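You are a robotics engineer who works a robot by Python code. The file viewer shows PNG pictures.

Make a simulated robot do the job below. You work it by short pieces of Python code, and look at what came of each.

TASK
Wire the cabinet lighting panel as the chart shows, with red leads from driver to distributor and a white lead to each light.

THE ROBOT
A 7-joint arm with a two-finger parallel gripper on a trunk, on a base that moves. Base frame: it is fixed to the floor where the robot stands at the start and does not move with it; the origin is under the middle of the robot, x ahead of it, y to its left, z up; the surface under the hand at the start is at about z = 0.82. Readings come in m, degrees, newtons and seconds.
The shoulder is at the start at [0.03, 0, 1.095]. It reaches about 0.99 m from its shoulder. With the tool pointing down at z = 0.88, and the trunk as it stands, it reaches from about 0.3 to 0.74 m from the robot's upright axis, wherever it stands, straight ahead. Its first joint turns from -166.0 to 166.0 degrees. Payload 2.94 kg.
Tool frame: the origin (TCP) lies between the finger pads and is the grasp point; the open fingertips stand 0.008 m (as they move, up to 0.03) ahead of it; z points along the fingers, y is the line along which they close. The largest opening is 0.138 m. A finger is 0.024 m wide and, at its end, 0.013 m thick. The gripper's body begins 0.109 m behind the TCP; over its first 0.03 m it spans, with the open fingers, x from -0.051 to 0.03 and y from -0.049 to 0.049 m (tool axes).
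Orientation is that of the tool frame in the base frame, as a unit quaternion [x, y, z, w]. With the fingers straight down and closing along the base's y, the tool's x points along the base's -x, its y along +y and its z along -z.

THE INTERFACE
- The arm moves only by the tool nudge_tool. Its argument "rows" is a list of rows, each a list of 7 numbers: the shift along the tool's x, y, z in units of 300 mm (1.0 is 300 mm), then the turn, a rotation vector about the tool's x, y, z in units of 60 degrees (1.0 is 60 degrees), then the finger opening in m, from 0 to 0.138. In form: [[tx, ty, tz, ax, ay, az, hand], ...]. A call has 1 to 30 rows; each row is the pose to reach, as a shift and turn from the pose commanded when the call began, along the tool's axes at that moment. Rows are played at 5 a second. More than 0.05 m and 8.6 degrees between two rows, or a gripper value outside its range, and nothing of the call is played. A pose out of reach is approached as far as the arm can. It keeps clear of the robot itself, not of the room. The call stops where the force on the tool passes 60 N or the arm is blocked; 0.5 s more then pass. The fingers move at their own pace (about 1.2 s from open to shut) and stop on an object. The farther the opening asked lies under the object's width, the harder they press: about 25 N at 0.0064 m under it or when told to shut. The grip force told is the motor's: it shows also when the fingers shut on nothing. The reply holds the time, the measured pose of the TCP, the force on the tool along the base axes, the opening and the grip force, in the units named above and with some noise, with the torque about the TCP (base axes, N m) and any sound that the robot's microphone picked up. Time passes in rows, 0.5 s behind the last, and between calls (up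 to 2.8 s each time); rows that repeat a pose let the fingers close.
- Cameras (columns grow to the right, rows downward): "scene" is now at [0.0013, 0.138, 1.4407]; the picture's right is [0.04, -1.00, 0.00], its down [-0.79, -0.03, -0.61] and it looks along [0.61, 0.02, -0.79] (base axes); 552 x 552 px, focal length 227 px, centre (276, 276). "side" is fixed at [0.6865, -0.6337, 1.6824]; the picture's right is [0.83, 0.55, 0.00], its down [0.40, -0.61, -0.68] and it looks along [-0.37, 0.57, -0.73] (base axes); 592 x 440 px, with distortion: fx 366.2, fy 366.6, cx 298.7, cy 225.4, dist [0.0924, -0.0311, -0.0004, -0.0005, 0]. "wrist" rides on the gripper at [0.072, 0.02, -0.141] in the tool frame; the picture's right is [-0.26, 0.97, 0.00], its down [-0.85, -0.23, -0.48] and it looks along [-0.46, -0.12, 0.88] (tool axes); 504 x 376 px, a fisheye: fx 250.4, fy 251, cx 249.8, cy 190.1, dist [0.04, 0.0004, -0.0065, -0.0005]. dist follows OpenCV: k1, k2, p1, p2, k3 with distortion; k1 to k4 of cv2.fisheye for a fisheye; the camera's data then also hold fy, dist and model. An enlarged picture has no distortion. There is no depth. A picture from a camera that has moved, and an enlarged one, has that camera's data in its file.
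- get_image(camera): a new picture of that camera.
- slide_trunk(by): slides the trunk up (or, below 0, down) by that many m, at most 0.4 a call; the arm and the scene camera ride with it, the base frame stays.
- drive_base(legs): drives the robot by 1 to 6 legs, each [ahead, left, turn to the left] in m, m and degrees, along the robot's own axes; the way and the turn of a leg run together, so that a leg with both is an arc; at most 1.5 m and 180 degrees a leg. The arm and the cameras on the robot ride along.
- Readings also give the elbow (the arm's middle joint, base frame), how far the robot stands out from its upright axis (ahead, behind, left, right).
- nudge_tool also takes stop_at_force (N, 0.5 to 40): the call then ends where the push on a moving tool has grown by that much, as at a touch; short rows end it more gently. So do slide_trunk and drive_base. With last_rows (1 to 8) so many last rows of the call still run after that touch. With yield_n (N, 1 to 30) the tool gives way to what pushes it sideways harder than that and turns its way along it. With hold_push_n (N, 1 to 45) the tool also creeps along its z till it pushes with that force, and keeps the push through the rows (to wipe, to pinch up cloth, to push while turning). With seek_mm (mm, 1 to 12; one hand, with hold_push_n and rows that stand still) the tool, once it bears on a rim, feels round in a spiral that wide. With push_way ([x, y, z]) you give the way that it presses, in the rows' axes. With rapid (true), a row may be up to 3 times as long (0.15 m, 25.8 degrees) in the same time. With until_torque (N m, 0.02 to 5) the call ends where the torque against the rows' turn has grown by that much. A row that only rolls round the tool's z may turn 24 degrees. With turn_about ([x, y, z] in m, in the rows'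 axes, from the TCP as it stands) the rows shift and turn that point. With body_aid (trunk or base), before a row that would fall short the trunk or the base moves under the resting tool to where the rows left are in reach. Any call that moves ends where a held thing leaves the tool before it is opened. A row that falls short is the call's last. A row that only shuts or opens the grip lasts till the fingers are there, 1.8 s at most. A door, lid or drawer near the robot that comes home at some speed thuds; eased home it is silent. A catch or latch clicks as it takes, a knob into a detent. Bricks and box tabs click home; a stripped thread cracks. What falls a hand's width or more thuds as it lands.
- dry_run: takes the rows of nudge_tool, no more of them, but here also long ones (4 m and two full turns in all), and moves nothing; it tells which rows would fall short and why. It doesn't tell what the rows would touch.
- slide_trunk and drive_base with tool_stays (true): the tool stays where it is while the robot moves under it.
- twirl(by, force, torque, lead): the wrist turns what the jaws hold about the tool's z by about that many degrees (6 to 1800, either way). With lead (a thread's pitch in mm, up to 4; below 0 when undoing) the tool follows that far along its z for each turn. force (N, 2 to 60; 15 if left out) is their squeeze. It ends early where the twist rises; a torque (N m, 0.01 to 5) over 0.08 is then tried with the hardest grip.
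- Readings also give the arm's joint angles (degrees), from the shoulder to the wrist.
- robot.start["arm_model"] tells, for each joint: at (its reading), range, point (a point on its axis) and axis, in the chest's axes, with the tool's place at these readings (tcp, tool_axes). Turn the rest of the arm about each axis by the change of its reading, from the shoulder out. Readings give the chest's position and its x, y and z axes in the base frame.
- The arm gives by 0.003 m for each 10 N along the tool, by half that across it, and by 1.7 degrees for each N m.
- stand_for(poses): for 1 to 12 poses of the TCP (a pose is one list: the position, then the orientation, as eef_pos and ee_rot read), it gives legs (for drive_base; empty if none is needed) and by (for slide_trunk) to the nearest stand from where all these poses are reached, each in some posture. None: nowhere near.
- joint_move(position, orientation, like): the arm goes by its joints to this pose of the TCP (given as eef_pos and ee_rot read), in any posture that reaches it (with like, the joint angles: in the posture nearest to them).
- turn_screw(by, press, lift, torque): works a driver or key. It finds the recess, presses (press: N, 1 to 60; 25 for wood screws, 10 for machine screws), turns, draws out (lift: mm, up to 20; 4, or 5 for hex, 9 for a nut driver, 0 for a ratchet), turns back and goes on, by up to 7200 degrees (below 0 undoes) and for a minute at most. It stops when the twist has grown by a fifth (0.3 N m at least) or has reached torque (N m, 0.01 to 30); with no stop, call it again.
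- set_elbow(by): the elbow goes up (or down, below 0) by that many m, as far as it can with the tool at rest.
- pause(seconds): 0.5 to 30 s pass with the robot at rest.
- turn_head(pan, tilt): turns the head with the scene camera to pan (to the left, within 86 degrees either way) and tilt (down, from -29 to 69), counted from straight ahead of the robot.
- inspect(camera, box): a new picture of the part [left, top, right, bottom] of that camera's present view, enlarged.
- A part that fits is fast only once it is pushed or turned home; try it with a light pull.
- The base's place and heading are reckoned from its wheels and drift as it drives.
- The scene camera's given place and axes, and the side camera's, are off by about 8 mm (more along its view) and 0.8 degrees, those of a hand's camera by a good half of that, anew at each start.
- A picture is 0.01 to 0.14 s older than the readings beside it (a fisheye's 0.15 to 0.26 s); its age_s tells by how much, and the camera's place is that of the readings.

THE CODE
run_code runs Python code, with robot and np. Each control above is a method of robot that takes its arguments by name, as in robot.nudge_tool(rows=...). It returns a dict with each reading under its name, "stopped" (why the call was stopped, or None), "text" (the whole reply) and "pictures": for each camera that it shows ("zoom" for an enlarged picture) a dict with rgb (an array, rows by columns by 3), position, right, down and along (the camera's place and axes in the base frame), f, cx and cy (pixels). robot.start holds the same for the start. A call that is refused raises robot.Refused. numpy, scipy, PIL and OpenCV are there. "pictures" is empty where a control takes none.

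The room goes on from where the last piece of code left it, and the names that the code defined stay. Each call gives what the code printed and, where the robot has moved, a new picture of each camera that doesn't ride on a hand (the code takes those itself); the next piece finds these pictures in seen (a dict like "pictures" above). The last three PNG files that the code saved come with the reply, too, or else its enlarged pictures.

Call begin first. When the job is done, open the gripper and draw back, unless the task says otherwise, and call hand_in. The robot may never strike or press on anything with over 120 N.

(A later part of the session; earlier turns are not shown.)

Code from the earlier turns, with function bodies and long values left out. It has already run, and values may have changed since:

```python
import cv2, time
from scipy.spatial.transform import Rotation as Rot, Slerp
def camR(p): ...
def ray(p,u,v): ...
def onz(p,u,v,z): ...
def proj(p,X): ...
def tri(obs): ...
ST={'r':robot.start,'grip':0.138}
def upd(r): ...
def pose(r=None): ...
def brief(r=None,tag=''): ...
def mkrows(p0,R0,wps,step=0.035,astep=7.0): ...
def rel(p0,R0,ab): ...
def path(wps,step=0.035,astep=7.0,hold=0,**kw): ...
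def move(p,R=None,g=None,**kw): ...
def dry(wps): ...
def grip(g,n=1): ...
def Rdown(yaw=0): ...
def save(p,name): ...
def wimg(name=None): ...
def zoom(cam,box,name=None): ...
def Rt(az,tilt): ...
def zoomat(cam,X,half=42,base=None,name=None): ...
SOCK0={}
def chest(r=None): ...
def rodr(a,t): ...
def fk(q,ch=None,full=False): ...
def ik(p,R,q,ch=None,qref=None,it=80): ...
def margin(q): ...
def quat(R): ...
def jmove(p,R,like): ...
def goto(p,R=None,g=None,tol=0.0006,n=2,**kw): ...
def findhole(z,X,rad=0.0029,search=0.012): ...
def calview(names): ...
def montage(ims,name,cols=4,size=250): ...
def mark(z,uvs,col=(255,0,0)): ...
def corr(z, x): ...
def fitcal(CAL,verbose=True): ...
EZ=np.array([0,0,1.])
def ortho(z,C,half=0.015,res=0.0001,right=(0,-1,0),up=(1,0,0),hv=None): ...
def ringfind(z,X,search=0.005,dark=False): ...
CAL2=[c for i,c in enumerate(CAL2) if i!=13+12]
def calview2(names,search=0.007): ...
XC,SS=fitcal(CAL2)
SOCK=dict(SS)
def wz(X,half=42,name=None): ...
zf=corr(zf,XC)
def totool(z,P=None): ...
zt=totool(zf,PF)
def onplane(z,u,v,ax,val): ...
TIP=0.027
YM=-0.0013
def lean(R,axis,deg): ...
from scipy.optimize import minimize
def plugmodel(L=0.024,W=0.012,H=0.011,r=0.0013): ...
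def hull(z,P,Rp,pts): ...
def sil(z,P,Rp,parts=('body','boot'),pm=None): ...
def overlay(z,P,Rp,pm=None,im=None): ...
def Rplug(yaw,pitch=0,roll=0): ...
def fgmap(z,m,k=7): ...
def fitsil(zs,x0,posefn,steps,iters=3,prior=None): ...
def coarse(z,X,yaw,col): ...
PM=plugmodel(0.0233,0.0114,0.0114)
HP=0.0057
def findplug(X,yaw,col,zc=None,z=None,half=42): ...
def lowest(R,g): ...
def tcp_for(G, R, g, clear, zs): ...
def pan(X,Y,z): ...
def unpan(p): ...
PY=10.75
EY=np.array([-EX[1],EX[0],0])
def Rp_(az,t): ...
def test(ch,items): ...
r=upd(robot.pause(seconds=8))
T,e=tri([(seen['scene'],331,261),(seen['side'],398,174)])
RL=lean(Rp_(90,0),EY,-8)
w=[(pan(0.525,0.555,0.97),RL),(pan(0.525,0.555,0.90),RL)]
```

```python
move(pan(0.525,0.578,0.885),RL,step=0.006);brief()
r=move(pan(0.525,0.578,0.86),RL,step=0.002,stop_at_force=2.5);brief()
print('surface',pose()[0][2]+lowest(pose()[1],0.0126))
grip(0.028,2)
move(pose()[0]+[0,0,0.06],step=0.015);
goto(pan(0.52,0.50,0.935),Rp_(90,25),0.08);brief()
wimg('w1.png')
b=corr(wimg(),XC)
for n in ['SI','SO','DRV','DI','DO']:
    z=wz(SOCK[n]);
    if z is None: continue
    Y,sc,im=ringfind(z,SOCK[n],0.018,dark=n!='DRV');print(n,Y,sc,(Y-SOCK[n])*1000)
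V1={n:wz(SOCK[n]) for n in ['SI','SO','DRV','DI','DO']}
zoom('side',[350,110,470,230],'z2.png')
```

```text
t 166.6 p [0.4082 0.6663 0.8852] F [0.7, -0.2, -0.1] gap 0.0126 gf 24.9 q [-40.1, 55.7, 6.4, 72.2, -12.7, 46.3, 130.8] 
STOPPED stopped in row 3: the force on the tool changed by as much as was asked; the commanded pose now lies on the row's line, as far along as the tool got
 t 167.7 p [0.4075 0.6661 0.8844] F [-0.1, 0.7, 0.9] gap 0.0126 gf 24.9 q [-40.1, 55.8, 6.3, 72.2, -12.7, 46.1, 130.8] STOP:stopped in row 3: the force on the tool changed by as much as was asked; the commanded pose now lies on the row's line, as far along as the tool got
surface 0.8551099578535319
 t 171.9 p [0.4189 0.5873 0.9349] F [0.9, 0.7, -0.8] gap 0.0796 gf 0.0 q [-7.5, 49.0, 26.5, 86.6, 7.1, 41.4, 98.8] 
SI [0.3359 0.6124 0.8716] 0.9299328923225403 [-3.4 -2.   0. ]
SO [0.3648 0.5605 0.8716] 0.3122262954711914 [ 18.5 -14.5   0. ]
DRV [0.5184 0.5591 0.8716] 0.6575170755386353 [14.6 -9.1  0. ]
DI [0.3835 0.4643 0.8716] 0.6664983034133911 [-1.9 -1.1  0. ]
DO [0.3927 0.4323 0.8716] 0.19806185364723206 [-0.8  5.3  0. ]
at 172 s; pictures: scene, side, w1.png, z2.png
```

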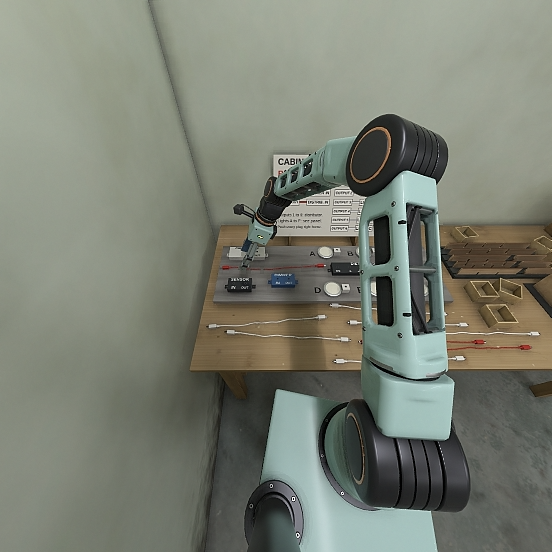

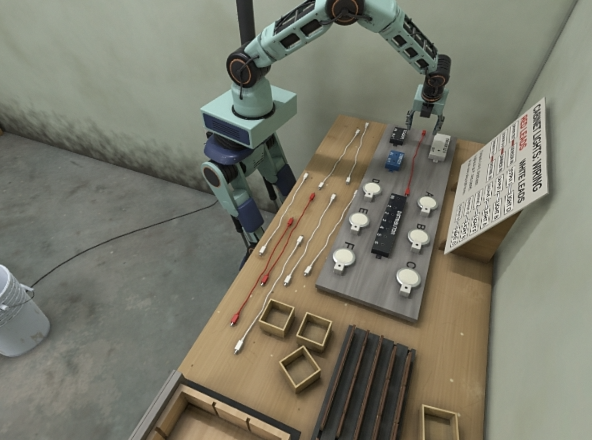

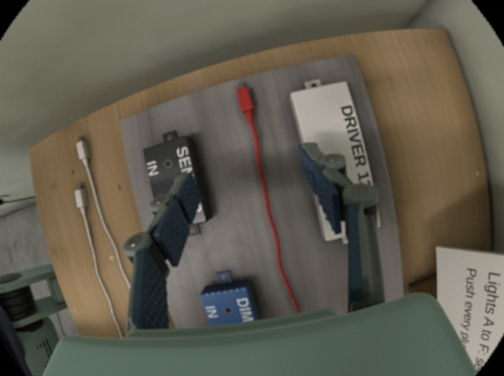

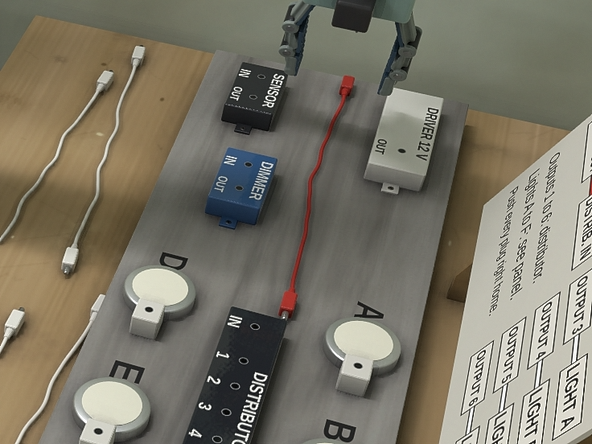

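```python
def ringfind(z,X,search=0.005,dark=False,blue=False):
    res=0.0001; im,f=ortho(z,X,search+0.006,res)
    g=cv2.GaussianBlur(cv2.cvtColor(im,cv2.COLOR_RGB2GRAY).astype(np.float32),(0,0),1.0)
    yy,xx=np.mgrid[-55:56,-55:56];rr=np.hypot(xx,yy)*res*1000
    Ts=[np.where(rr<3.25,0,np.where(rr<4.0,1.,o)) for o in ((0,0.35,0.7) if dark else (1.8,))]
    best=None
    for T in Ts:
        T=cv2.GaussianBlur(T.astype(np.float32),(0,0),2.0)
        c=cv2.matchTemplate(g,T,cv2.TM_CCOEFF_NORMED); _,mx,_,loc=cv2.minMaxLoc(c)
        if best is None or mx>best[0]: best=(mx,loc)
    mx,loc=best; u,v=loc[0]+55,loc[1]+55
    return f(u,v),mx,mark(im,[u,v])
LIGHT=['A','B','C','D','E','F','DRV']
OBS={n:[] for n in ['SI','SO','DRV','DI','DO','IN','A','D']}
PV=[]
def look(names,search=0.012):
    for n in names:
        z=wz(SOCK[n])
        if z is None: continue
        Y,sc,im=ringfind(z,SOCK[n],search,dark=n not in LIGHT)
        print('  ',n,round(sc,2),((Y-SOCK[n])*1000).round(1)[:2],end=';')
        if sc>0.85: OBS[n].append((z,*proj(z,Y)[0]))
    print()
PX=onz(b,246,99,0.857);print(unpan(PX))
PV.append(wz(PX))
goto(pan(0.51,0.47,0.945),Rp_(90,10),0.138);brief();look(OBS)
goto(pan(0.51,0.39,0.945),Rp_(90,25),0.138);brief();look(OBS);PV.append(wz(PX))
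goto(pan(0.52,0.47,0.945),Rp_(170,10),0.138);brief();look(OBS);PV.append(wz(PX))
goto(pan(0.52,0.33,0.945),Rp_(170,10),0.138);brief();look(OBS)
for n in OBS:
    if len(OBS[n])>1: X,e=tri(OBS[n]);print(n,X,unpan(X),e)
ims=[]
for z in PV:
    P,yw=coarse(z,PX,101,'red');print(P,yw)
pf=lambda x:(x[:3],Rplug(x[3]),PM)
x,s=fitsil(PV,[*P,yw],pf,[0.001,0.001,0.002,2]);print(x,s)
montage([overlay(z,x[:3],Rplug(x[3])) for z in PV],'m.png',3,336)
```

```text
[0.5299 0.5819 0.857 ]
 t 174.5 p [0.4131 0.5579 0.9443] F [-0.9, -0.3, 0.0] gap 0.138 gf 0.0 q [-17.8, 44.2, 17.2, 86.0, -3.5, 47.7, 111.7] 
   SI 0.95 [-3.5 -0.5];   SO 0.78 [-3.3 -0.2];   DRV 0.63 [-2.5  1. ];   DI 0.97 [-2.   0.1];   DO 0.97 [-2.7 -1. ];   IN 0.27 [-9.3  7.1];   A 0.19 [-7.2 10.8];   D 0.41 [12.  -5.6];
 t 176.7 p [0.4278 0.4792 0.9454] F [-0.8, -0.5, -0.3] gap 0.138 gf 0.1 q [5.5, 44.7, 28.0, 93.4, 8.2, 43.8, 88.4] 
   SI 0.97 [-5.2  0.4];   SO 0.97 [-4.8  0.4];   DRV 1.0 [-2.9  1.4];   DI 0.89 [-2.9  0.2];   DO 0.63 [-3.6 -1.1];   IN 0.19 [-7.7 -7.7];   A 0.23 [-12.5  -0.5];
 t 181.1 p [0.424  0.5597 0.9444] F [-0.7, 0.4, -0.2] gap 0.138 gf 0.1 q [-14.5, 57.3, 32.1, 65.8, -22.3, 71.7, 43.7] 
   SI 0.95 [-3.8 -0.5];   SO 0.92 [-3.3 -0.3];   DRV 1.0 [-1.5  0.8];   DI 0.97 [-1.4 -0.2];   DO 0.97 [-2.1 -1.3];   IN 0.92 [ 0.8 -4.6];   A 0.99 [ 2.6 -5.3];   D 0.99 [ 0.5 -3.6];
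 t 183.6 p [0.4498 0.4195 0.9452] F [0.4, -0.5, 0.0] gap 0.138 gf 0.0 q [0.8, 52.0, 32.1, 76.5, -22.4, 68.1, 32.5] 
   SI 0.96 [-3.7 -3. ];   SO 0.96 [-3.3 -2.7];   DRV 0.43 [  3.3 -10. ];   DI 0.96 [-1.7 -1.7];   DO 0.92 [-2.4 -2.4];   IN 0.44 [ 3.1 -3.1];   A 0.99 [ 0.4 -3.6];   D 0.99 [ 0.1 -2.6];
SI [0.3348 0.614  0.8701] [0.4435 0.5408 0.8701] [0.0004, 0.0017, 0.0004, 0.0012]
SO [0.3421 0.5746 0.8701] [0.4433 0.5007 0.8701] [0.0016, 0.0006, 0.0013]
DRV [0.5005 0.569  0.8742] [0.5979 0.4657 0.8742] [0.0003, 0.0003]
DI [0.3833 0.4648 0.8707] [0.4633 0.3851 0.8707] [0.0002, 0.0013, 0.0007, 0.001]
DO [0.3911 0.4247 0.87  ] [0.4634 0.3443 0.87  ] [0.0005, 0.0005, 0.0001]
A [0.5705 0.257  0.8732] [0.6084 0.1461 0.8732] [0.0008, 0.0008]
D [0.3939 0.2251 0.8732] [0.429  0.1477 0.8732] [0.0001, 0.0001]
[0.4087 0.6809 0.857 ] 102.10349915053995
[0.4079 0.6833 0.857 ] 101.84801120768714
[0.409  0.6833 0.857 ] 101.06606477390133
[  0.4086   0.681    0.8591 101.9331] 0.8622971814395908
at 184 s; pictures: scene, side, m.png
```

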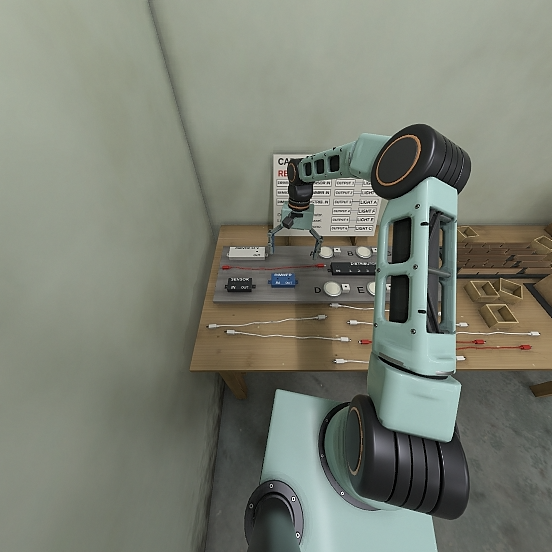

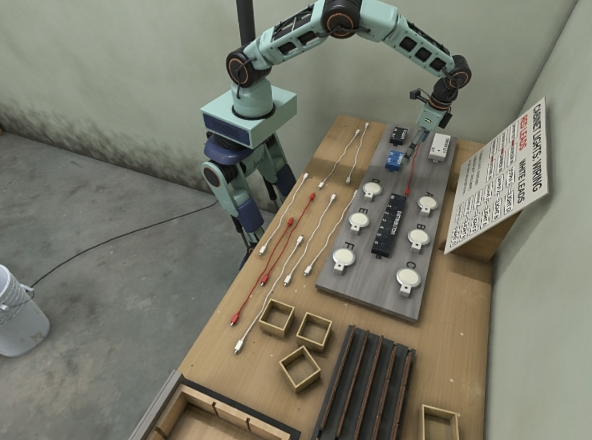

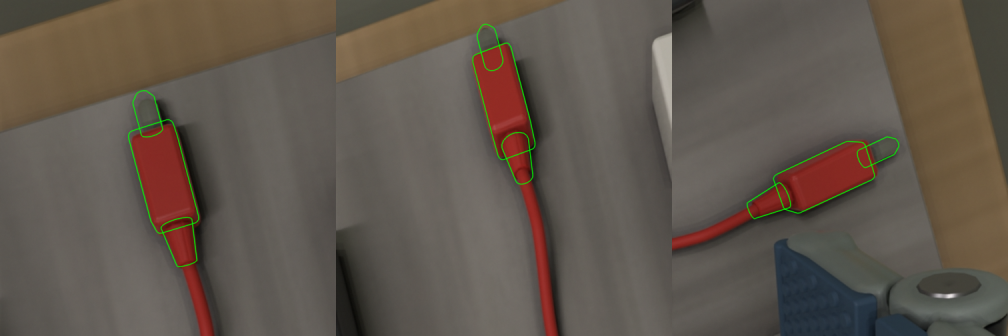

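```python
for n in ['SI','SO','DRV','DI','DO']:
    X,e=tri(OBS[n]);X[2]=0.8715
    SOCK[n]=np.mean([onz(z,u,v,0.8715) for z,u,v in OBS[n]],0)
ZP=0.853
U0=-0.018
def pickpose(P,yaw,zs,tilt=50,clear=0.001):
    R=Rt(yaw,tilt); d=Rplug(yaw)[:,0]
    corner=np.array([P[0],P[1],zs+clear])+d*U0
    return corner-R@np.array([-0.012,YM,TIP]),R
def hover(P,yaw,zs,col,tilt=50,g=0.026,via=()):
    p,R=pickpose(P,yaw,zs,tilt); off=-R[:,2]*0.02+EZ*0.02
    if via: 
        r=path(list(via)+[(p+off,R,g)])
        if r['stopped']: raise RuntimeError('stopped')
    goto(p+off,R,g)
    d=Rplug(yaw)[:,0]; C=P-d*0.012; C[2]=zs+HP
    P,yaw,s,im,z=findplug(C,yaw,col); print('plug',unpan(P),round(yaw-PY,1),round(s,2)); brief()
    return P,yaw,im
P,yaw=x[:3].copy(),x[3]
p,R=pickpose(P,yaw,ZP)
via=[(pan(0.52,0.45,0.96),Rp_(110,20),0.026),(p+[0,0,0.07],R,0.026)]
print(dry([v[:2] for v in via]+[(p,R)]))
P,yaw,im=hover(P,yaw,ZP,'red',via=via);save(im,'m.png');zoom('side',[370,90,470,190],'z2.png')
```

```text
every row is in reach
plug [0.5283 0.5951 0.8587] 90.9 0.89
 t 189.0 p [0.4183 0.6354 0.9135] F [0.3, 0.0, 0.2] gap 0.0261 gf 0.1 q [6.8, 65.9, 43.2, 84.3, 19.0, 36.7, 76.6]
at 189 s; pictures: scene, side, m.png, z2.png
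```

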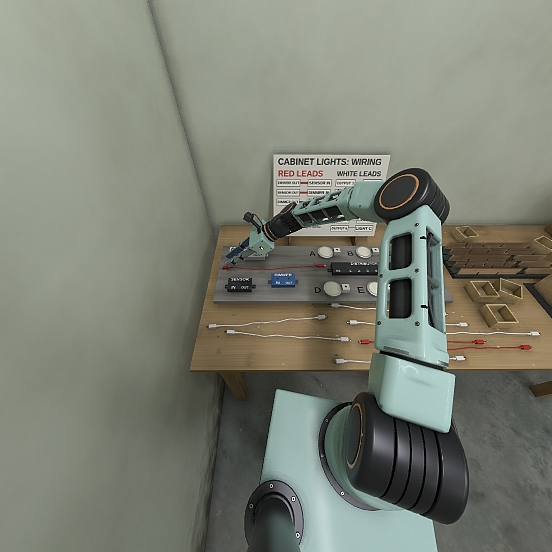

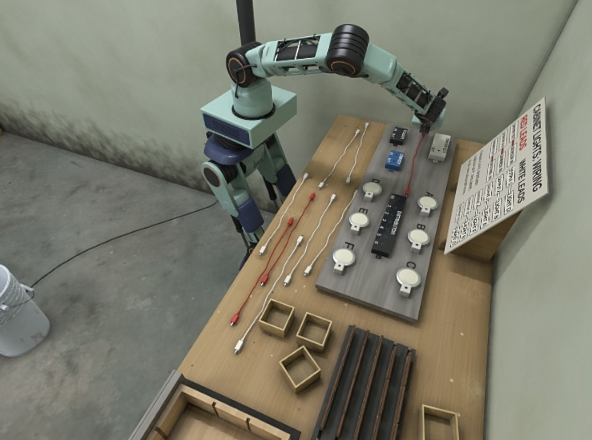

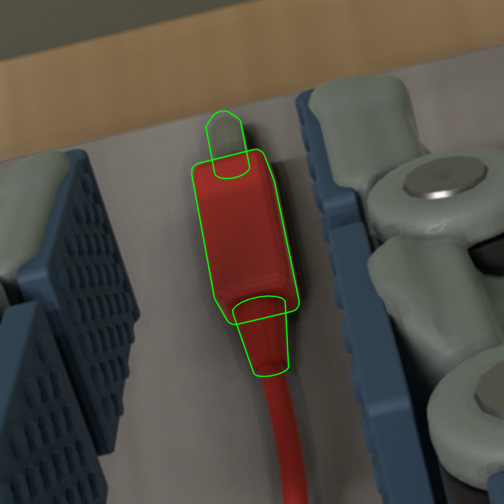

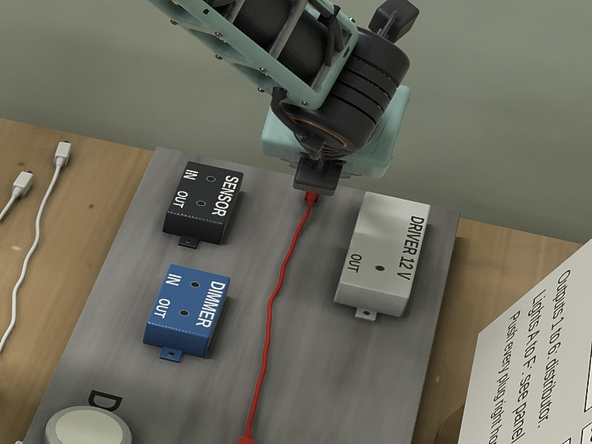

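```python
HELD={}
def nud(dp,**kw): return move(pose()[0]+np.array(dp,float),**kw)
def fitlying(P,yaw,zc,z=None):
    z=z or wz(P-Rplug(yaw)[:,0]*0.010)
    x,s=fitsil([z],[*P[:2],yaw],lambda x:(np.array([x[0],x[1],zc]),Rplug(x[2]),PM),[0.001,0.001,2])
    P=np.array([x[0],x[1],zc]); return P,x[2],s,overlay(z,P,Rplug(x[2]))
def inhand(x0,sig=(0.0007,0.0007,2.0)):
    # x: front-face centre (x,y,z in tool), angle of pin from tool z toward x, yaw
    def pf(x): return np.array(x[:3]),Rot.from_euler('y',x[3]-90,degrees=True).as_matrix()@Rplug(x[4]),PM
    p,R=pose(); z=totool(wz(p+R@(pf(x0)[0]-pf(x0)[1][:,0]*0.004),half=34))
    v=np.array(x0[:3])-z['position'];v/=np.linalg.norm(v)
    prior=lambda x:0.01*(((x[:3]-x0[:3])@v/sig[0])**2+((x[3]-x0[3])/sig[2])**2+(x[4]/2)**2+((x[1]-YM)/0.001)**2)
    x,s=fitsil([z],x0,pf,[0.0006,0.0004,0.0006,1.5,1],prior=prior,iters=2)
    return x,s,overlay(z,*pf(x)[:2]),pf(x)
def grasp(P,yaw,zs,tilt=50,lift=0.03):
    p,R=pickpose(P,yaw,zs,tilt)
    r=move(p+EZ*0.012,R,step=0.008,hold=1,stop_at_force=8)
    goto(p+EZ*0.005,R,step=0.004,stop_at_force=8)
    r=nud([0,0,-0.011],R=R,step=0.0012,stop_at_force=3.5)
    r=upd(robot.pause(seconds=0.5)); zs2=pose()[0][2]+lowest(pose()[1],0.026)
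    print('touch at',round(zs2,4),'expected',zs,'F',r['contact_force'])
    nud([0,0,0.0012],hold=1)
    zc=zs+HP+np.clip(zs2+0.0005-zs,-0.002,0.002)
    P2,yaw2,s,im=fitlying(P,yaw,zc); pp,RR=pose(); Pt=RR.T@(P2-pp); dt=RR.T@Rplug(yaw2)[:,0]
    corner=pp+RR@np.array([-0.012,YM,TIP])
    print('before closing: in tool',Pt,'u0',round((corner-P2)@Rplug(yaw2)[:,0],4),'dir',dt,round(s,2))
    HELD.update(x0=np.array([Pt[0],YM,Pt[2],np.degrees(np.arctan2(dt[0],dt[2])),0]))
    return im
def closelift(lift=0.03):
    grip(0.0,2);brief()
    nud([0,0,lift],step=0.008,hold=2)
    x,s,im,(Pt,Rtl,_)=inhand(HELD['x0']); print('in hand',x,round(s,2),'was',HELD['x0'],'gap',ST['r']['finger_gap'])
    HELD.update(x=x,P=Pt,R=Rtl); return im
i1=grasp(P,yaw,ZP);save(i1,'m.png')
```

```text
STOPPED stopped in row 9: the force on the tool changed by as much as was asked; the commanded pose now lies on the row's line, as far along as the tool got
touch at 0.8505 expected 0.853 F [0.3, -0.3, 0.5]
before closing: in tool [ 0.0021 -0.0013  0.038 ] u0 -0.0175 dir [0.6401 0.0021 0.7683] 0.92
at 196 s; pictures: scene, side, m.png
```

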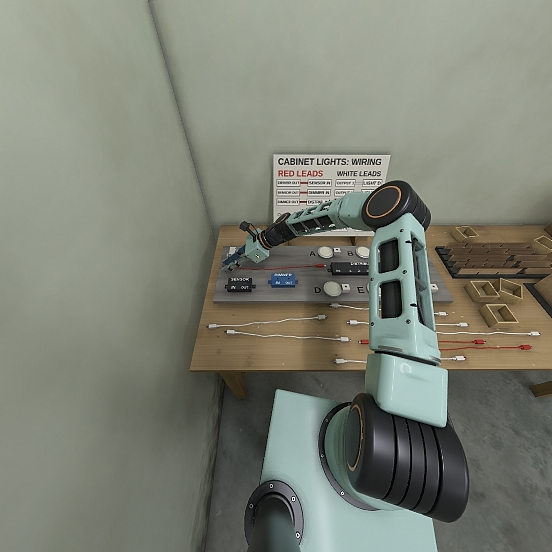

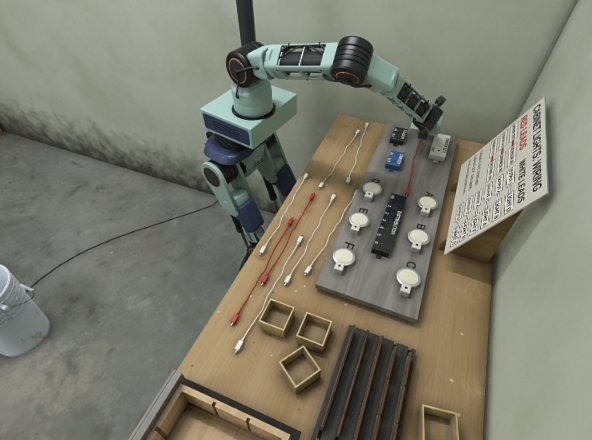

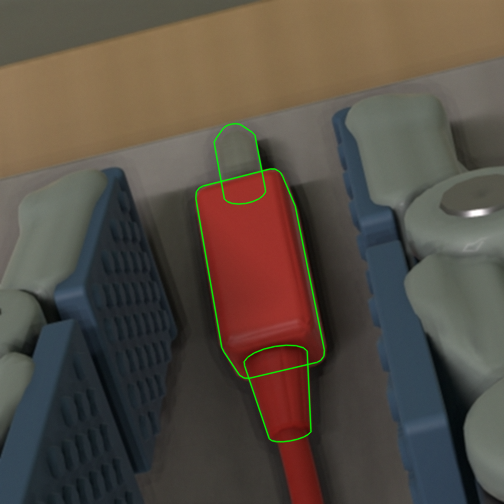

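```python
i2=closelift();save(i2,'m.png');brief()
def plugworld():
    p,R=pose(); return p+R@HELD['P'],R@HELD['R']
def inspose(X,az):
    # tool pose with the plug's front face at X, pin straight down, hand toward panel azimuth az
    a=HELD['x'][3]; R=Rp_(az,-a); d=R@HELD['R'][:,0]
    ax=np.cross(d,-EZ); R=Rot.from_rotvec(ax).as_matrix()@R
    return np.array(X)-R@HELD['P'],R
def carry(X,az,tilt):
    R=Rp_(az,tilt); return np.array(X)-R@HELD['P'],R
w=[carry(pan(0.50,0.55,0.95),90,40),carry(pan(0.48,0.54,0.96),130,10),carry(pan(0.455,0.54,0.95),170,-20),inspose(SOCK['SI']+EZ*0.05,180)]
print(dry(w))
```

```text
t 197.3 p [0.4153 0.6532 0.8794] F [0.1, -0.9, -0.6] gap 0.0121 gf 24.7 q [4.5, 70.4, 42.6, 82.1, 19.2, 34.2, 74.8] 
in hand [ 0.0026 -0.0014  0.0381 39.8089 -0.143 ] 0.77 was [ 0.0021 -0.0013  0.038  39.7981  0.    ] gap 0.0121
 t 198.6 p [0.4156 0.6536 0.9083] F [0.7, -0.2, -0.2] gap 0.0121 gf 24.8 q [4.8, 66.7, 42.9, 83.5, 20.1, 35.5, 76.5] 
every row is in reach
at 199 s; pictures: scene, side, m.png
```

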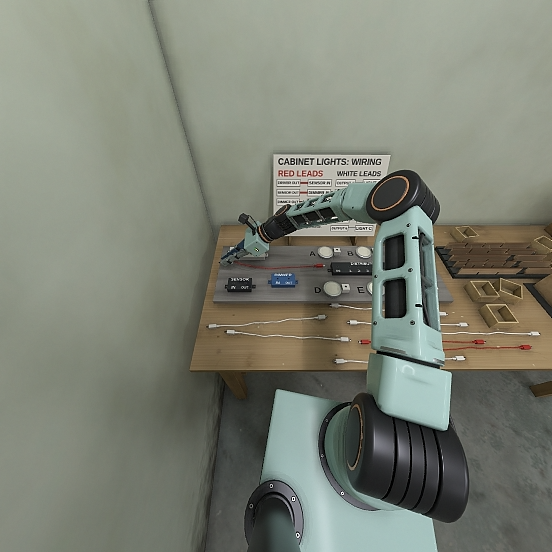

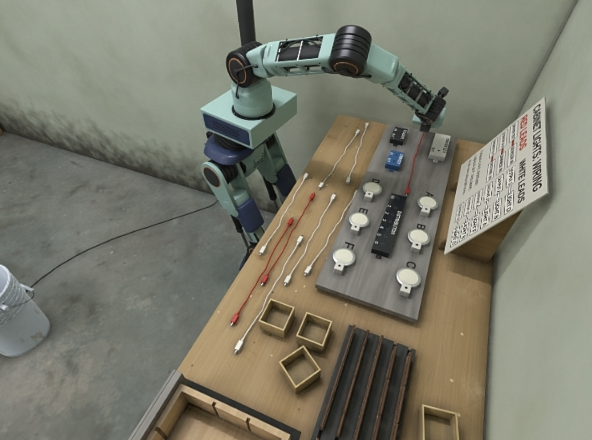

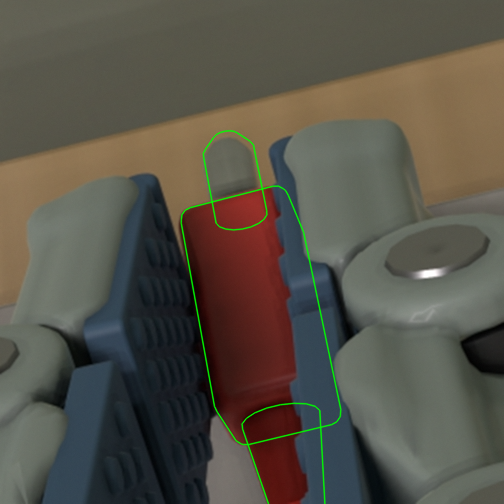

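```python
path(w,step=0.015,astep=4);brief()
wimg('w1.png');zoom('side',[350,70,470,210],'z2.png');zoom('scene',[190,210,350,350],'z1.png')
```

```text
t 207.1 p [0.3151 0.6109 0.9521] F [0.8, -0.4, 0.2] gap 0.0121 gf 24.6 q [-59.7, 31.3, -1.8, 121.0, -91.4, 27.3, 132.5]
at 207 s; pictures: scene, side, w1.png, z2.png, z1.png
```

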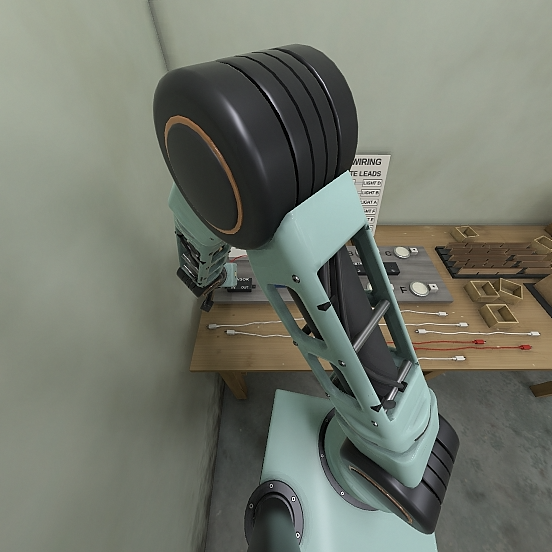

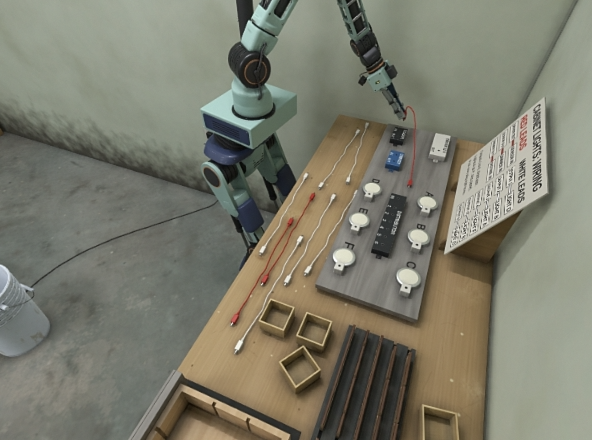

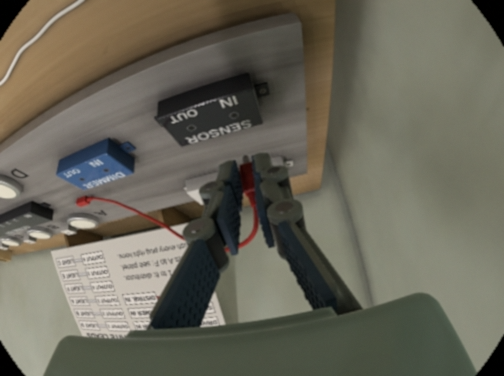

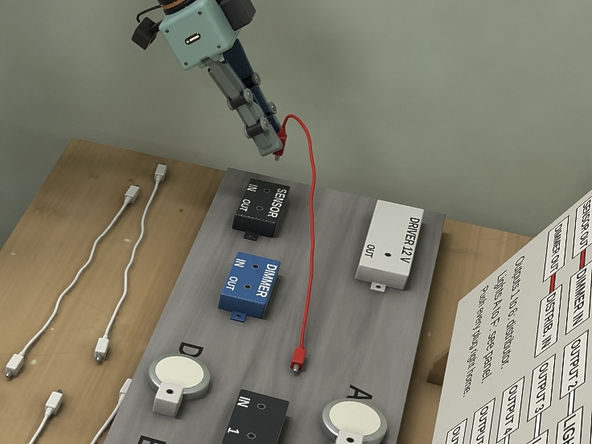

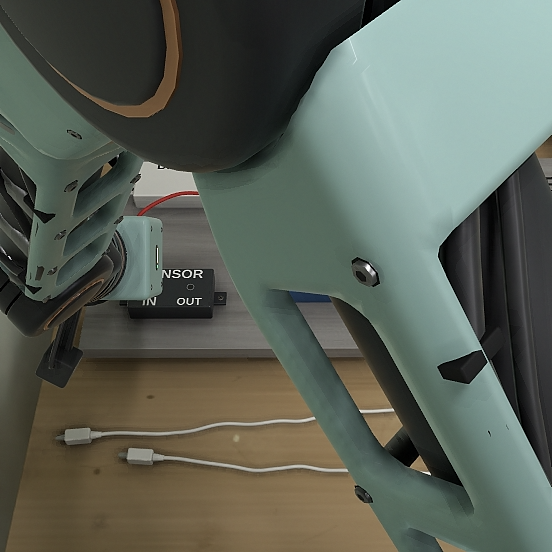

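```python
def ringsee(n,X=None,search=0.006):
    X=SOCK[n] if X is None else X
    z=wz(X+EZ*0.004,half=34); Y,sc,im=ringfind(z,X,search,dark=n not in LIGHT)
    P,Rw=plugworld(); o=overlay(z,P,Rw); o=mark(o,proj(z,Y)); o=mark(o,proj(z,[P[0],P[1],X[2]]),(0,255,255))
    return Y,sc,o,z
def align(n,az,hs=(0.045,0.019)):
    obs=[];ims=[];X=SOCK[n].copy()
    for h in hs:
        goto(*inspose(X+EZ*h,az),step=0.012,astep=4,stop_at_force=8) if h<0.03 else goto(*inspose(X+EZ*h,az),step=0.012,astep=4)
        Y,sc,o,z=ringsee(n); print(' h',h,'ring',round(sc,2),'offset from map (panel mm)',(unpan(Y-SOCK[n])*1000).round(1),'plug',(unpan(plugworld()[0]-Y)*1000).round(1))
        ims.append(o)
        if sc>0.7: obs.append((z,*proj(z,Y)[0])); X=Y
    if len(obs)>1: print(' tri',(unpan(tri(obs)[0]-SOCK[n])*1000).round(1))
    return X,ims
X,ims=align('SI',180);montage(ims,'m.png',2,504);brief()
```

```text
h 0.045 ring 0.94 offset from map (panel mm) [-0.2  0.4  0. ] plug [-0.6  0.3 44.4]
 h 0.019 ring 0.96 offset from map (panel mm) [ 2.5 -0.9  0. ] plug [-3.2 -0.3 19.3]
 tri [-11.8   1.5   9.2]
 t 212.0 p [0.3126 0.6096 0.9218] F [-0.4, -0.1, -0.5] gap 0.0121 gf 25.1 q [-59.9, 35.4, -1.7, 121.6, -100.8, 28.0, 143.3]
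at 212 s; pictures: scene, side, m.png
```

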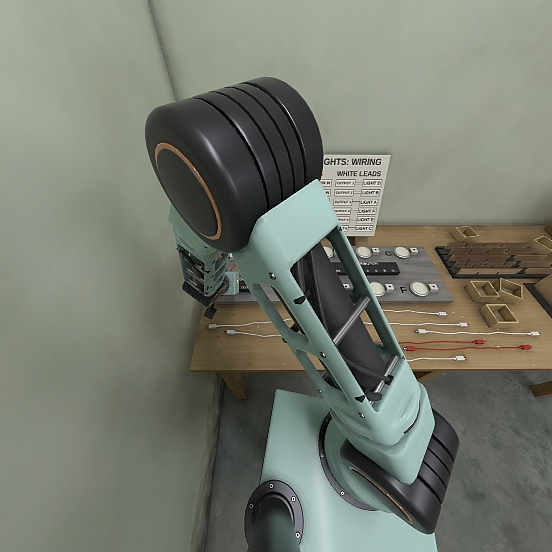

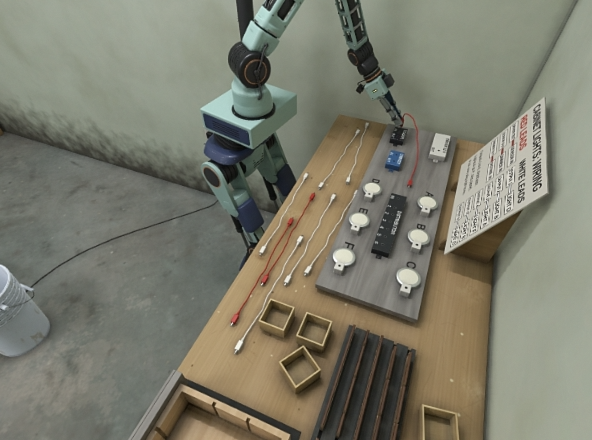

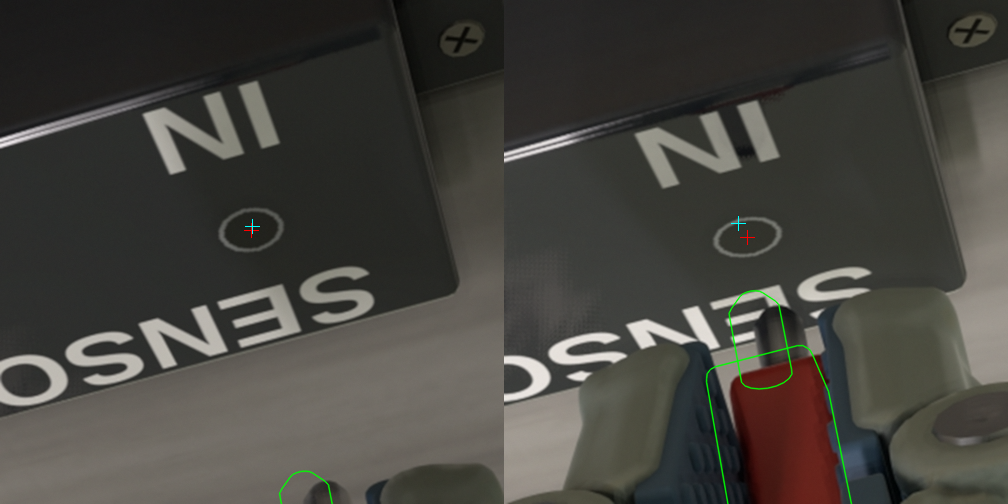

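```python
b=corr(wimg(),XC);t=totool(b);print(t['position'],t['along'],t['right']);print(zt['position'],zt['along'],zt['right'])
upd(robot.pause(seconds=0.5));brief()
b=corr(wimg(),XC);t=totool(b);print(t['position'],t['along'],t['right'])
z=totool(corr(zoom('wrist',[205,125,295,192]),XC))
montage([zt['rgb'],overlay(z,HELD['P'],HELD['R'])],'m.png',2,504)
print(zt['f'],zt['cx'],zt['cy'],z['f'],z['cx'],z['cy'])
```

```text
[ 0.074   0.0213 -0.1389] [-0.4646 -0.1199  0.8774] [-0.2609  0.9653 -0.0062]
[ 0.0741  0.0192 -0.1398] [-0.4647 -0.1226  0.877 ] [-0.2635  0.9646 -0.0049]
 t 212.5 p [0.3127 0.6095 0.9218] F [0.5, -0.4, -0.2] gap 0.0121 gf 25.0 q [-59.8, 35.4, -1.7, 121.6, -100.9, 28.0, 143.4] 
[ 0.0739  0.0218 -0.139 ] [-0.4642 -0.1232  0.8771] [-0.263   0.9647 -0.0036]
1361.2 250.8 428.4 1361.2 250.8 428.4
at 212 s; pictures: scene, side, m.png
```

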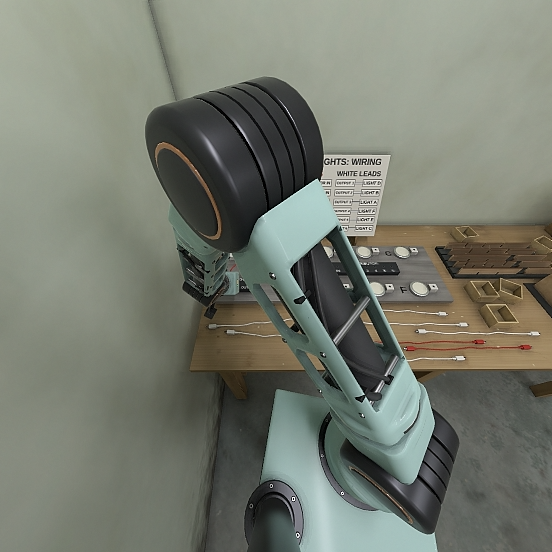

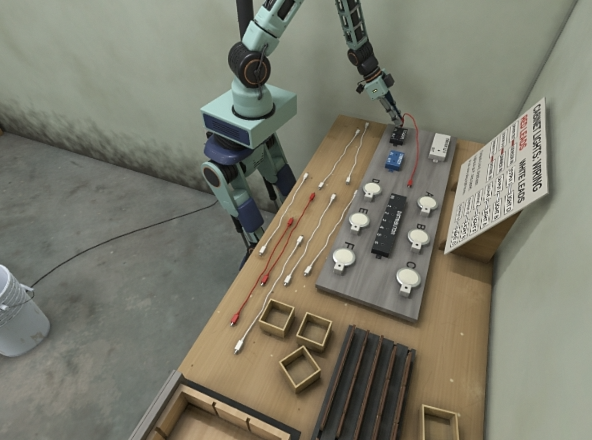

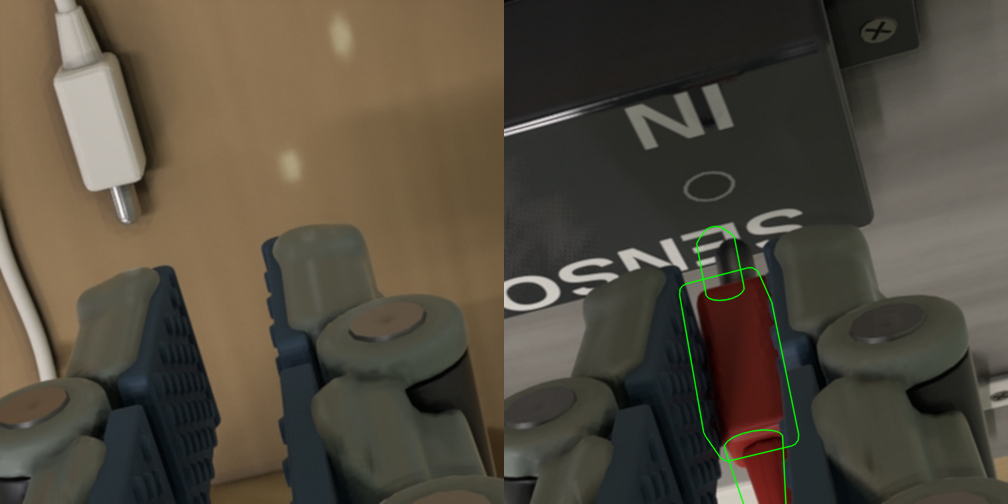

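```python
seenp=set();L=[]
for n,z,uv,p,R in CAL2:
    k=tuple(z['position'])
    if k in seenp: continue
    seenp.add(k);t=totool(corr(z,XC),(p,R));L.append((t['position'],camR(t)))
A=np.array([l[0] for l in L]);print(A.mean(0),A.std(0));print(A*1000)
Rm=Rot.from_matrix([l[1] for l in L]).mean();print(np.degrees((Rm.inv()*Rot.from_matrix([l[1] for l in L])).as_rotvec()).std(0))
CP=A.mean(0);CR=Rm.as_matrix()
def toolof(z):
    R=Rot.from_matrix(camR(z)).as_matrix()@CR.T; return z['position']-R@CP,R
def totool(z,P=None):
    z=dict(z); z['position']=CP.copy(); z['right'],z['down'],z['along']=CR.T; return z
def cpose(): return toolof(corr(wimg(),XC))
zt=totool(zf)
print('left tip',onplane(zt,173,267,0,0.012),'right tip',onplane(zt,263,243,0,0.012))
print(cpose()[0],pose()[0])
```

```text
[ 0.0741  0.0208 -0.1391] [0.001  0.0007 0.0007]
[[  74.8629   21.7461 -139.2494]
 [  73.859    22.0321 -138.377 ]
 [  74.8967   20.5501 -138.5461]
 [  73.5968   21.1929 -139.6072]
 [  73.569    20.7052 -139.718 ]
 [  75.4545   20.6008 -140.6918]
 [  74.1573   19.955  -138.4342]
 [  74.9733   20.0453 -140.3588]
 [  75.4615   20.0804 -139.2722]
 [  72.7725   20.9695 -138.481 ]
 [  74.3626   21.8288 -139.5045]
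 [  71.8395   21.144  -138.539 ]
 [  75.0858   19.4084 -138.6038]
 [  73.8821   21.0095 -138.5798]
 [  73.3906   20.8017 -138.778 ]]
[0.0697 0.0784 0.1089]
left tip [ 0.012  -0.0059  0.0278] right tip [0.012  0.0063 0.028 ]
[0.3129 0.6103 0.922 ] [0.3127 0.6095 0.9218]
at 212 s; pictures: none, as the robot has not moved
```

```python
def blend(c,w):
    n,z,uv,p,R=c; zc=corr(z,XC); z2=dict(zc)
    z2['position']=(1-w)*zc['position']+w*(p+R@CP)
    Ra=Rot.from_matrix(camR(zc));Rb=Rot.from_matrix(R@CR); Rr=(Ra*Rot.from_rotvec((Ra.inv()*Rb).as_rotvec()*w)).as_matrix()
    z2['right'],z2['down'],z2['along']=Rr.T
    return (n,z2,uv,p,R)
SOCK0.update({k:SOCK[k] for k in SOCK0})
for w in (-0.3,0,0.3,0.6,1):
    C=[blend(c,w) for c in CAL2]; xc,ss=fitcal(C,False); e=[]
    for n,z,uv,p,R in C:
        o,d=ray(corr(z,xc),*uv); v=ss[n]-o; e.append(np.linalg.norm(v-d*(v@d)))
    print(w,np.sqrt(np.mean(np.square(e)))*1000,xc[:3]*1000,np.degrees(xc[3:]))
```

```text
-0.3 1.1978814973068843 [ 0.1898 -0.5296  0.1565] [-0.1115 -0.0255  0.0521]
0 0.9925897261556864 [-0.0326 -0.0621  0.0023] [-0.0131  0.0088 -0.0008]
0.3 0.8388821743717483 [-0.2781  0.3888 -0.1605] [ 0.0797  0.0484 -0.0556]
0.6 0.7667523177019318 [-0.5518  0.8544 -0.3149] [ 0.1717  0.0951 -0.1114]
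1 0.8287479600723238 [-0.9613  1.5372 -0.4778] [ 0.2996  0.1686 -0.1816]
at 212 s; pictures: none, as the robot has not moved
```

```python
C=[blend(c,0.55) for c in CAL2]; xc,ss=fitcal(C,False)
for n in ss: SOCK[n]=ss[n].copy(); SOCK[n][2]=0.8715
print({n:unpan(ss[n]).round(4).tolist() for n in ss})
CP0,CR0=CP.copy(),CR.copy()      # mount as the (XC-corrected) camera readings give it
CP=CP0+CR0@xc[:3]; CR=CR0@Rot.from_rotvec(xc[3:]).as_matrix()
def rawpose(r=None):
    r=r or ST['r']; return np.array(r['eef_pos'],float),Rot.from_quat(r['ee_rot']).as_matrix()
def upd(r): ST['r']=r; ST['est']=None; return r
def pose(r=None): return ST['est'] if (r is None and ST.get('est') is not None) else rawpose(r)
def sync():
    z=corr(wimg(),XC); R=Rot.from_matrix(camR(z)).as_matrix()@CR0.T; p=z['position']-R@CP0
    p2,R2=rawpose(); ST['est']=((p+p2)/2,Rot.from_matrix([R,R2]).mean().as_matrix()); return fixcam(z)
def fixcam(z):
    p,R=pose(); z=dict(z); z['position']=p+R@CP; z['right'],z['down'],z['along']=(R@CR).T; return z
def wz(X,half=42,name=None):
    b=sync(); z=zoomat('wrist',X,half=half,base=b,name=name); return None if z is None else fixcam(z)
def goto(p,R=None,g=None,tol=0.0015,**kw):
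    p=np.array(p,float); sync(); R=pose()[1] if R is None else R
    r=move(p,R,g,hold=1,**kw); sync()
    if not r['stopped']:
        pp,RR=pose(); e=np.linalg.norm(pp-p)
        if e<0.012 and (e>tol or Rot.from_matrix(RR.T@R).magnitude()>0.01): r=move(p,R,g,hold=1,**kw); sync()
    return r
zt=totool(zf)
a,b_=onplane(zt,173,267,0,0.012),onplane(zt,263,243,0,0.012);print(a,b_)
YM=(a[1]+b_[1])/2; TIP=(a[2]+b_[2])/2
# in-hand fit with the right finger masked out
def fingermask(z,gap):
    m=np.zeros(z['rgb'].shape[:2],np.uint8)
    c=np.array([[sx*0.012,YM+gap/2-0.0004+t,zz] for sx in(-1,1) for t in(0,0.02) for zz in(TIP,-0.03)])
    cv2.fillConvexPoly(m,np.round(cv2.convexHull(proj(z,c).astype(np.float32))[:,0]).astype(np.int32),255); return m>0
def fitsil(zs,x0,posefn,steps,iters=3,prior=None,mask=None):
    x=np.array(x0,float);steps=np.array(steps,float)
    for it in range(iters):
        P,Rp,pm=posefn(x); Fs=[]
        for z in zs:
            m=sil(z,P,Rp,pm=pm)
            if mask is not None: m[mask]=0
            F=fgmap(z,m,9 if it==0 else 5)
            if mask is not None: F[mask]=0
            Fs.append(F)
        A=sum((sil(z,P,Rp,pm=pm)>0).sum() for z in zs)
        def cost(y):
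            P,Rp,pm=posefn(y*steps); c=-sum(F[sil(z,P,Rp,pm=pm)>0].sum() for z,F in zip(zs,Fs))/A
            return c+(prior(y*steps) if prior else 0)
        y=x/steps; s=minimize(cost,y,method='Nelder-Mead',options=dict(initial_simplex=np.vstack([y,y+np.eye(len(y))]),xatol=0.03,fatol=1e-4,maxfev=120*len(y)))
        x=s.x*steps
    return x,-s.fun
PM=plugmodel(0.0236,0.0117,0.0117); HP=0.0059
def handpf(x): return np.array(x[:3]),Rot.from_euler('y',x[3]-90,degrees=True).as_matrix()@Rplug(x[4]),PM
def inhand(x0,sig=(0.0007,0.0007,2.0)):
    pf=handpf; x0=np.array(x0,float)
    z=totool(zoom('wrist',[210,140,290,200]))
    v=np.array(x0[:3])-z['position'];v/=np.linalg.norm(v)
    prior=lambda x:0.01*(((x[:3]-x0[:3])@v/sig[0])**2+((x[3]-x0[3])/sig[2])**2+(x[4]/1.5)**2+((x[1]-YM)/0.001)**2)
    x,s=fitsil([z],x0,pf,[0.0006,0.0004,0.0006,1.5,1],prior=prior,iters=2,mask=fingermask(z,0.012))
    return x,s,overlay(z,*pf(x)[:2]),pf(x)
x0=HELD['x'].copy();x0[1]=YM
x,s,im,(Pt,Rtl,_)=inhand(x0,(0.002,0,6));print(x,s);HELD.update(x=x,P=Pt,R=Rtl)
Y,sc,o,z=ringsee('SI');print(sc,unpan(Y-SOCK['SI'])*1000,unpan(plugworld()[0]-Y)*1000)
montage([im,o],'m.png',2,504)
```

```text
{'1': [0.519, 0.1172, 0.8717], '2': [0.519, 0.0852, 0.8719], '3': [0.5189, 0.0531, 0.8721], '4': [0.519, 0.0213, 0.8719], '5': [0.5191, -0.0105, 0.8721], '6': [0.5192, -0.0427, 0.8717], 'A': [0.6085, 0.148, 0.8721], 'B': [0.6086, -0.0064, 0.872], 'C': [0.6097, -0.1618, 0.8717], 'D': [0.429, 0.1481, 0.8719], 'E': [0.4293, -0.0068, 0.8718], 'F': [0.4293, -0.1615, 0.8711], 'IN': [0.5192, 0.1622, 0.8718]}
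[ 0.012  -0.0062  0.0272] [0.012  0.006  0.0276]
[ 0.0014 -0.0001  0.0381 41.1312  0.3914] 0.45794884597283236
0.9637721180915833 [ 2.3119 -1.7621  0.    ] [-1.814   2.2632 20.1614]
at 212 s; pictures: m.png
```

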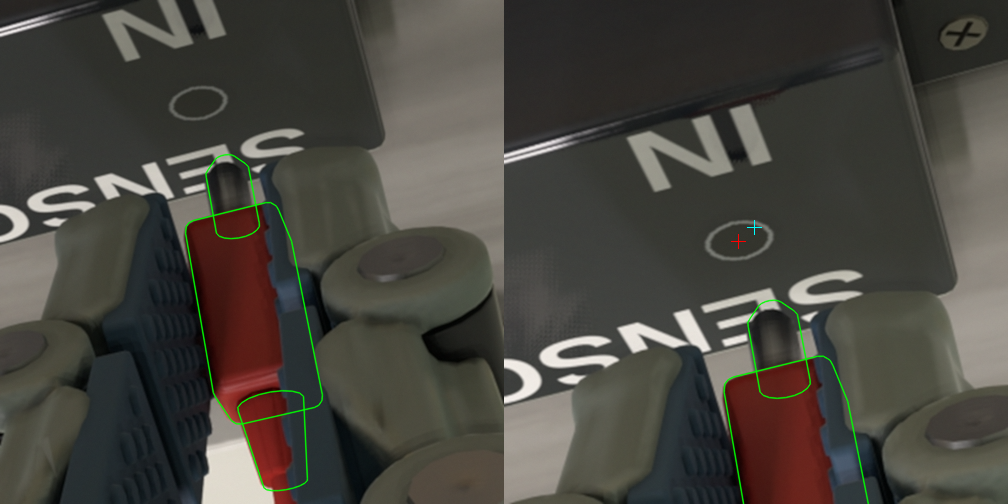

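```python
def centre(n,h,gain=1.0):
    Y,sc,o,z=ringsee(n); P,Rw=plugworld(); e=Y+EZ*h-P
    print(' ring',round(sc,2),'plug-ring (panel mm)',(unpan(P-Y)*1000).round(1),'axis',unpan(Rw[:,0]).round(3))
    if sc<0.6: return None,o
    e[:2]*=gain; nud(e,step=0.004,hold=1,stop_at_force=6); return Y,o
Y,o1=centre('SI',0.015)
Y,sc,o2,z=ringsee('SI');print(sc,unpan(plugworld()[0]-Y)*1000)
r=nud([0,0,-0.018],step=0.001,stop_at_force=4);print(r['text'])
sync();print(unpan(plugworld()[0]-Y)*1000)
z=wz(Y+EZ*0.004,half=34)
montage([o2,z['rgb']],'m.png',2,504)
```

```text
ring 0.96 plug-ring (panel mm) [-1.8  2.3 20.2] axis [-0.027  0.006 -1.   ]
0.9523671865463257 [ 0.2883  0.4168 14.2329]
STOPPED stopped in row 11: the force on the tool changed by as much as was asked; the commanded pose now lies on the row's line, as far along as the tool got
time_s: 216.1
eef_pos: [0.3137, 0.6088, 0.9079]
ee_rot: [-0.087, 0.937, 0.031, 0.337]
contact_force: [0.5, 0.5, 0.5]
ft_torque: [-0.02, -0.02, -0.01]
finger_gap: 0.0121
finger_force: 24.7
joint angles: [-59.2, 37.3, -1.4, 121.5, -104.4, 28.4, 147.0]
elbow: [0.057, 0.4459, 1.433]
joints allow a turn about the tool's z of: [30.0, -360.0]
trunk travel left (down, up): [-0.386, 0.068]
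robot x, y, heading: [-0.1002, 0.2326, 0.1]
stands out: [0.445, 0.283, 0.412, 0.283]
chest position: [-0.1007, 0.2337, 1.1658]
chest axes: [[1.0, 0.0026, 0.0], [-0.0026, 1.0, 0.0], [0.0, 0.0, 1.0]]
head pan, tilt: [9.9, 52.0]
stopped in row 11: the force on the tool changed by as much as was asked; the commanded pose now lies on the row's line, as far along as the tool got
[1.5218 0.1539 6.4681]
at 216 s; pictures: scene, side, m.png
```

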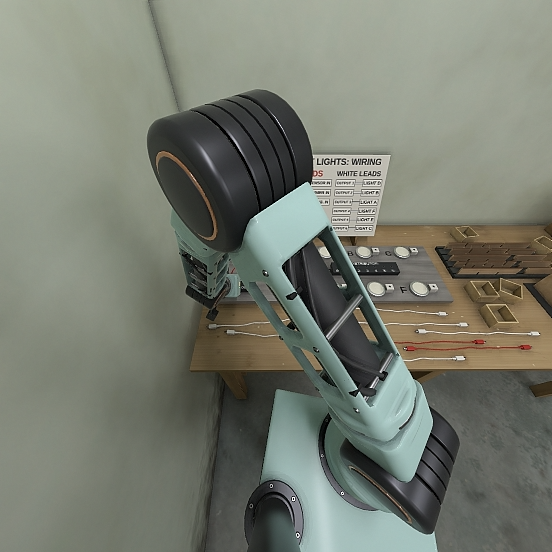

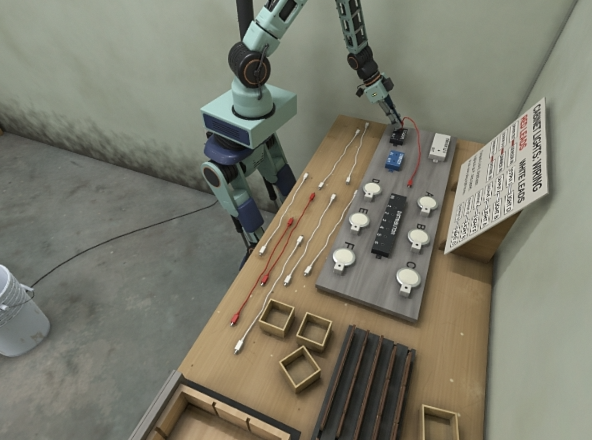

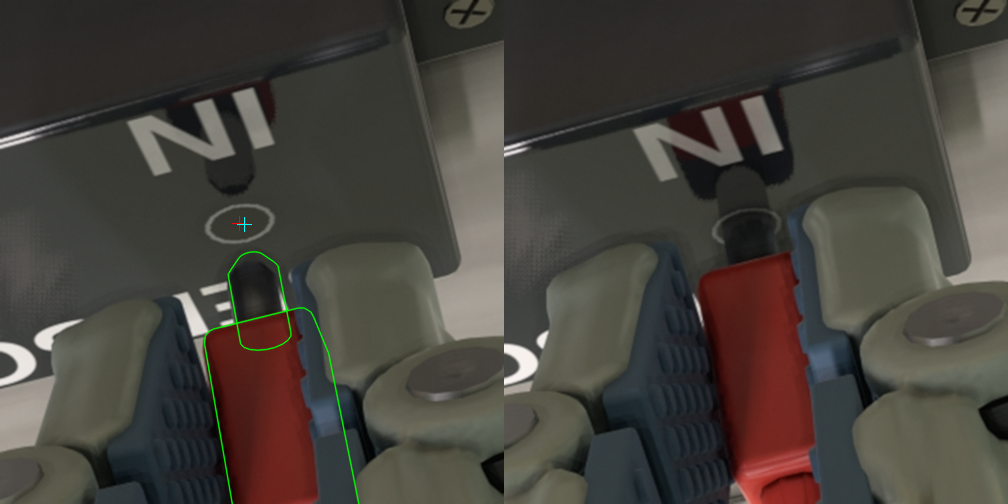

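```python
def press(F=16,seek=3,n=12):
    way=[float(v) for v in pose()[1].T@(-EZ)]
    kw=dict(seek_mm=seek) if seek else {}
    r=upd(robot.nudge_tool(rows=[[0,0,0,0,0,0,0.0]]*n,hold_push_n=F,push_way=way,**kw)); return r
r=press();print(r['text'])
sync();print(unpan(plugworld()[0]-Y)*1000)
z=wz(Y+EZ*0.004,half=34)
save(z,'m.png');zoom('side',[380,110,420,150],'z2.png')
```

```text
time_s: 219.3
eef_pos: [0.3127, 0.6079, 0.9009]
ee_rot: [-0.086, 0.93, 0.034, 0.357]
contact_force: [-1.1, -3.2, 2.4]
mean force: [-1.3, -0.16, 7.66]
ft_torque: [-0.1, 0.06, 0.0]
finger_gap: 0.0121
finger_force: 25.0
joint angles: [-59.3, 39.1, -0.3, 122.3, -110.1, 32.0, 153.5]
elbow: [0.0598, 0.4511, 1.4233]
joints allow a turn about the tool's z of: [20.0, -360.0]
the tool went since the first touch: [-0.0011, -0.0003, -0.0061]
trunk travel left (down, up): [-0.386, 0.067]
robot x, y, heading: [-0.1002, 0.2326, 0.1]
stands out: [0.444, 0.283, 0.411, 0.283]
chest position: [-0.1011, 0.2333, 1.1657]
chest axes: [[1.0, 0.0026, 0.0004], [-0.0026, 1.0, 0.0005], [-0.0004, -0.0005, 1.0]]
head pan, tilt: [9.9, 52.0]
heard: snap
stopped in row 12: it sank and bears again, or is held from two sides; the commanded pose is now the measured one
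[ 1.2843  0.231  -0.136 ]
at 219 s; pictures: scene, side, m.png, z2.png
```

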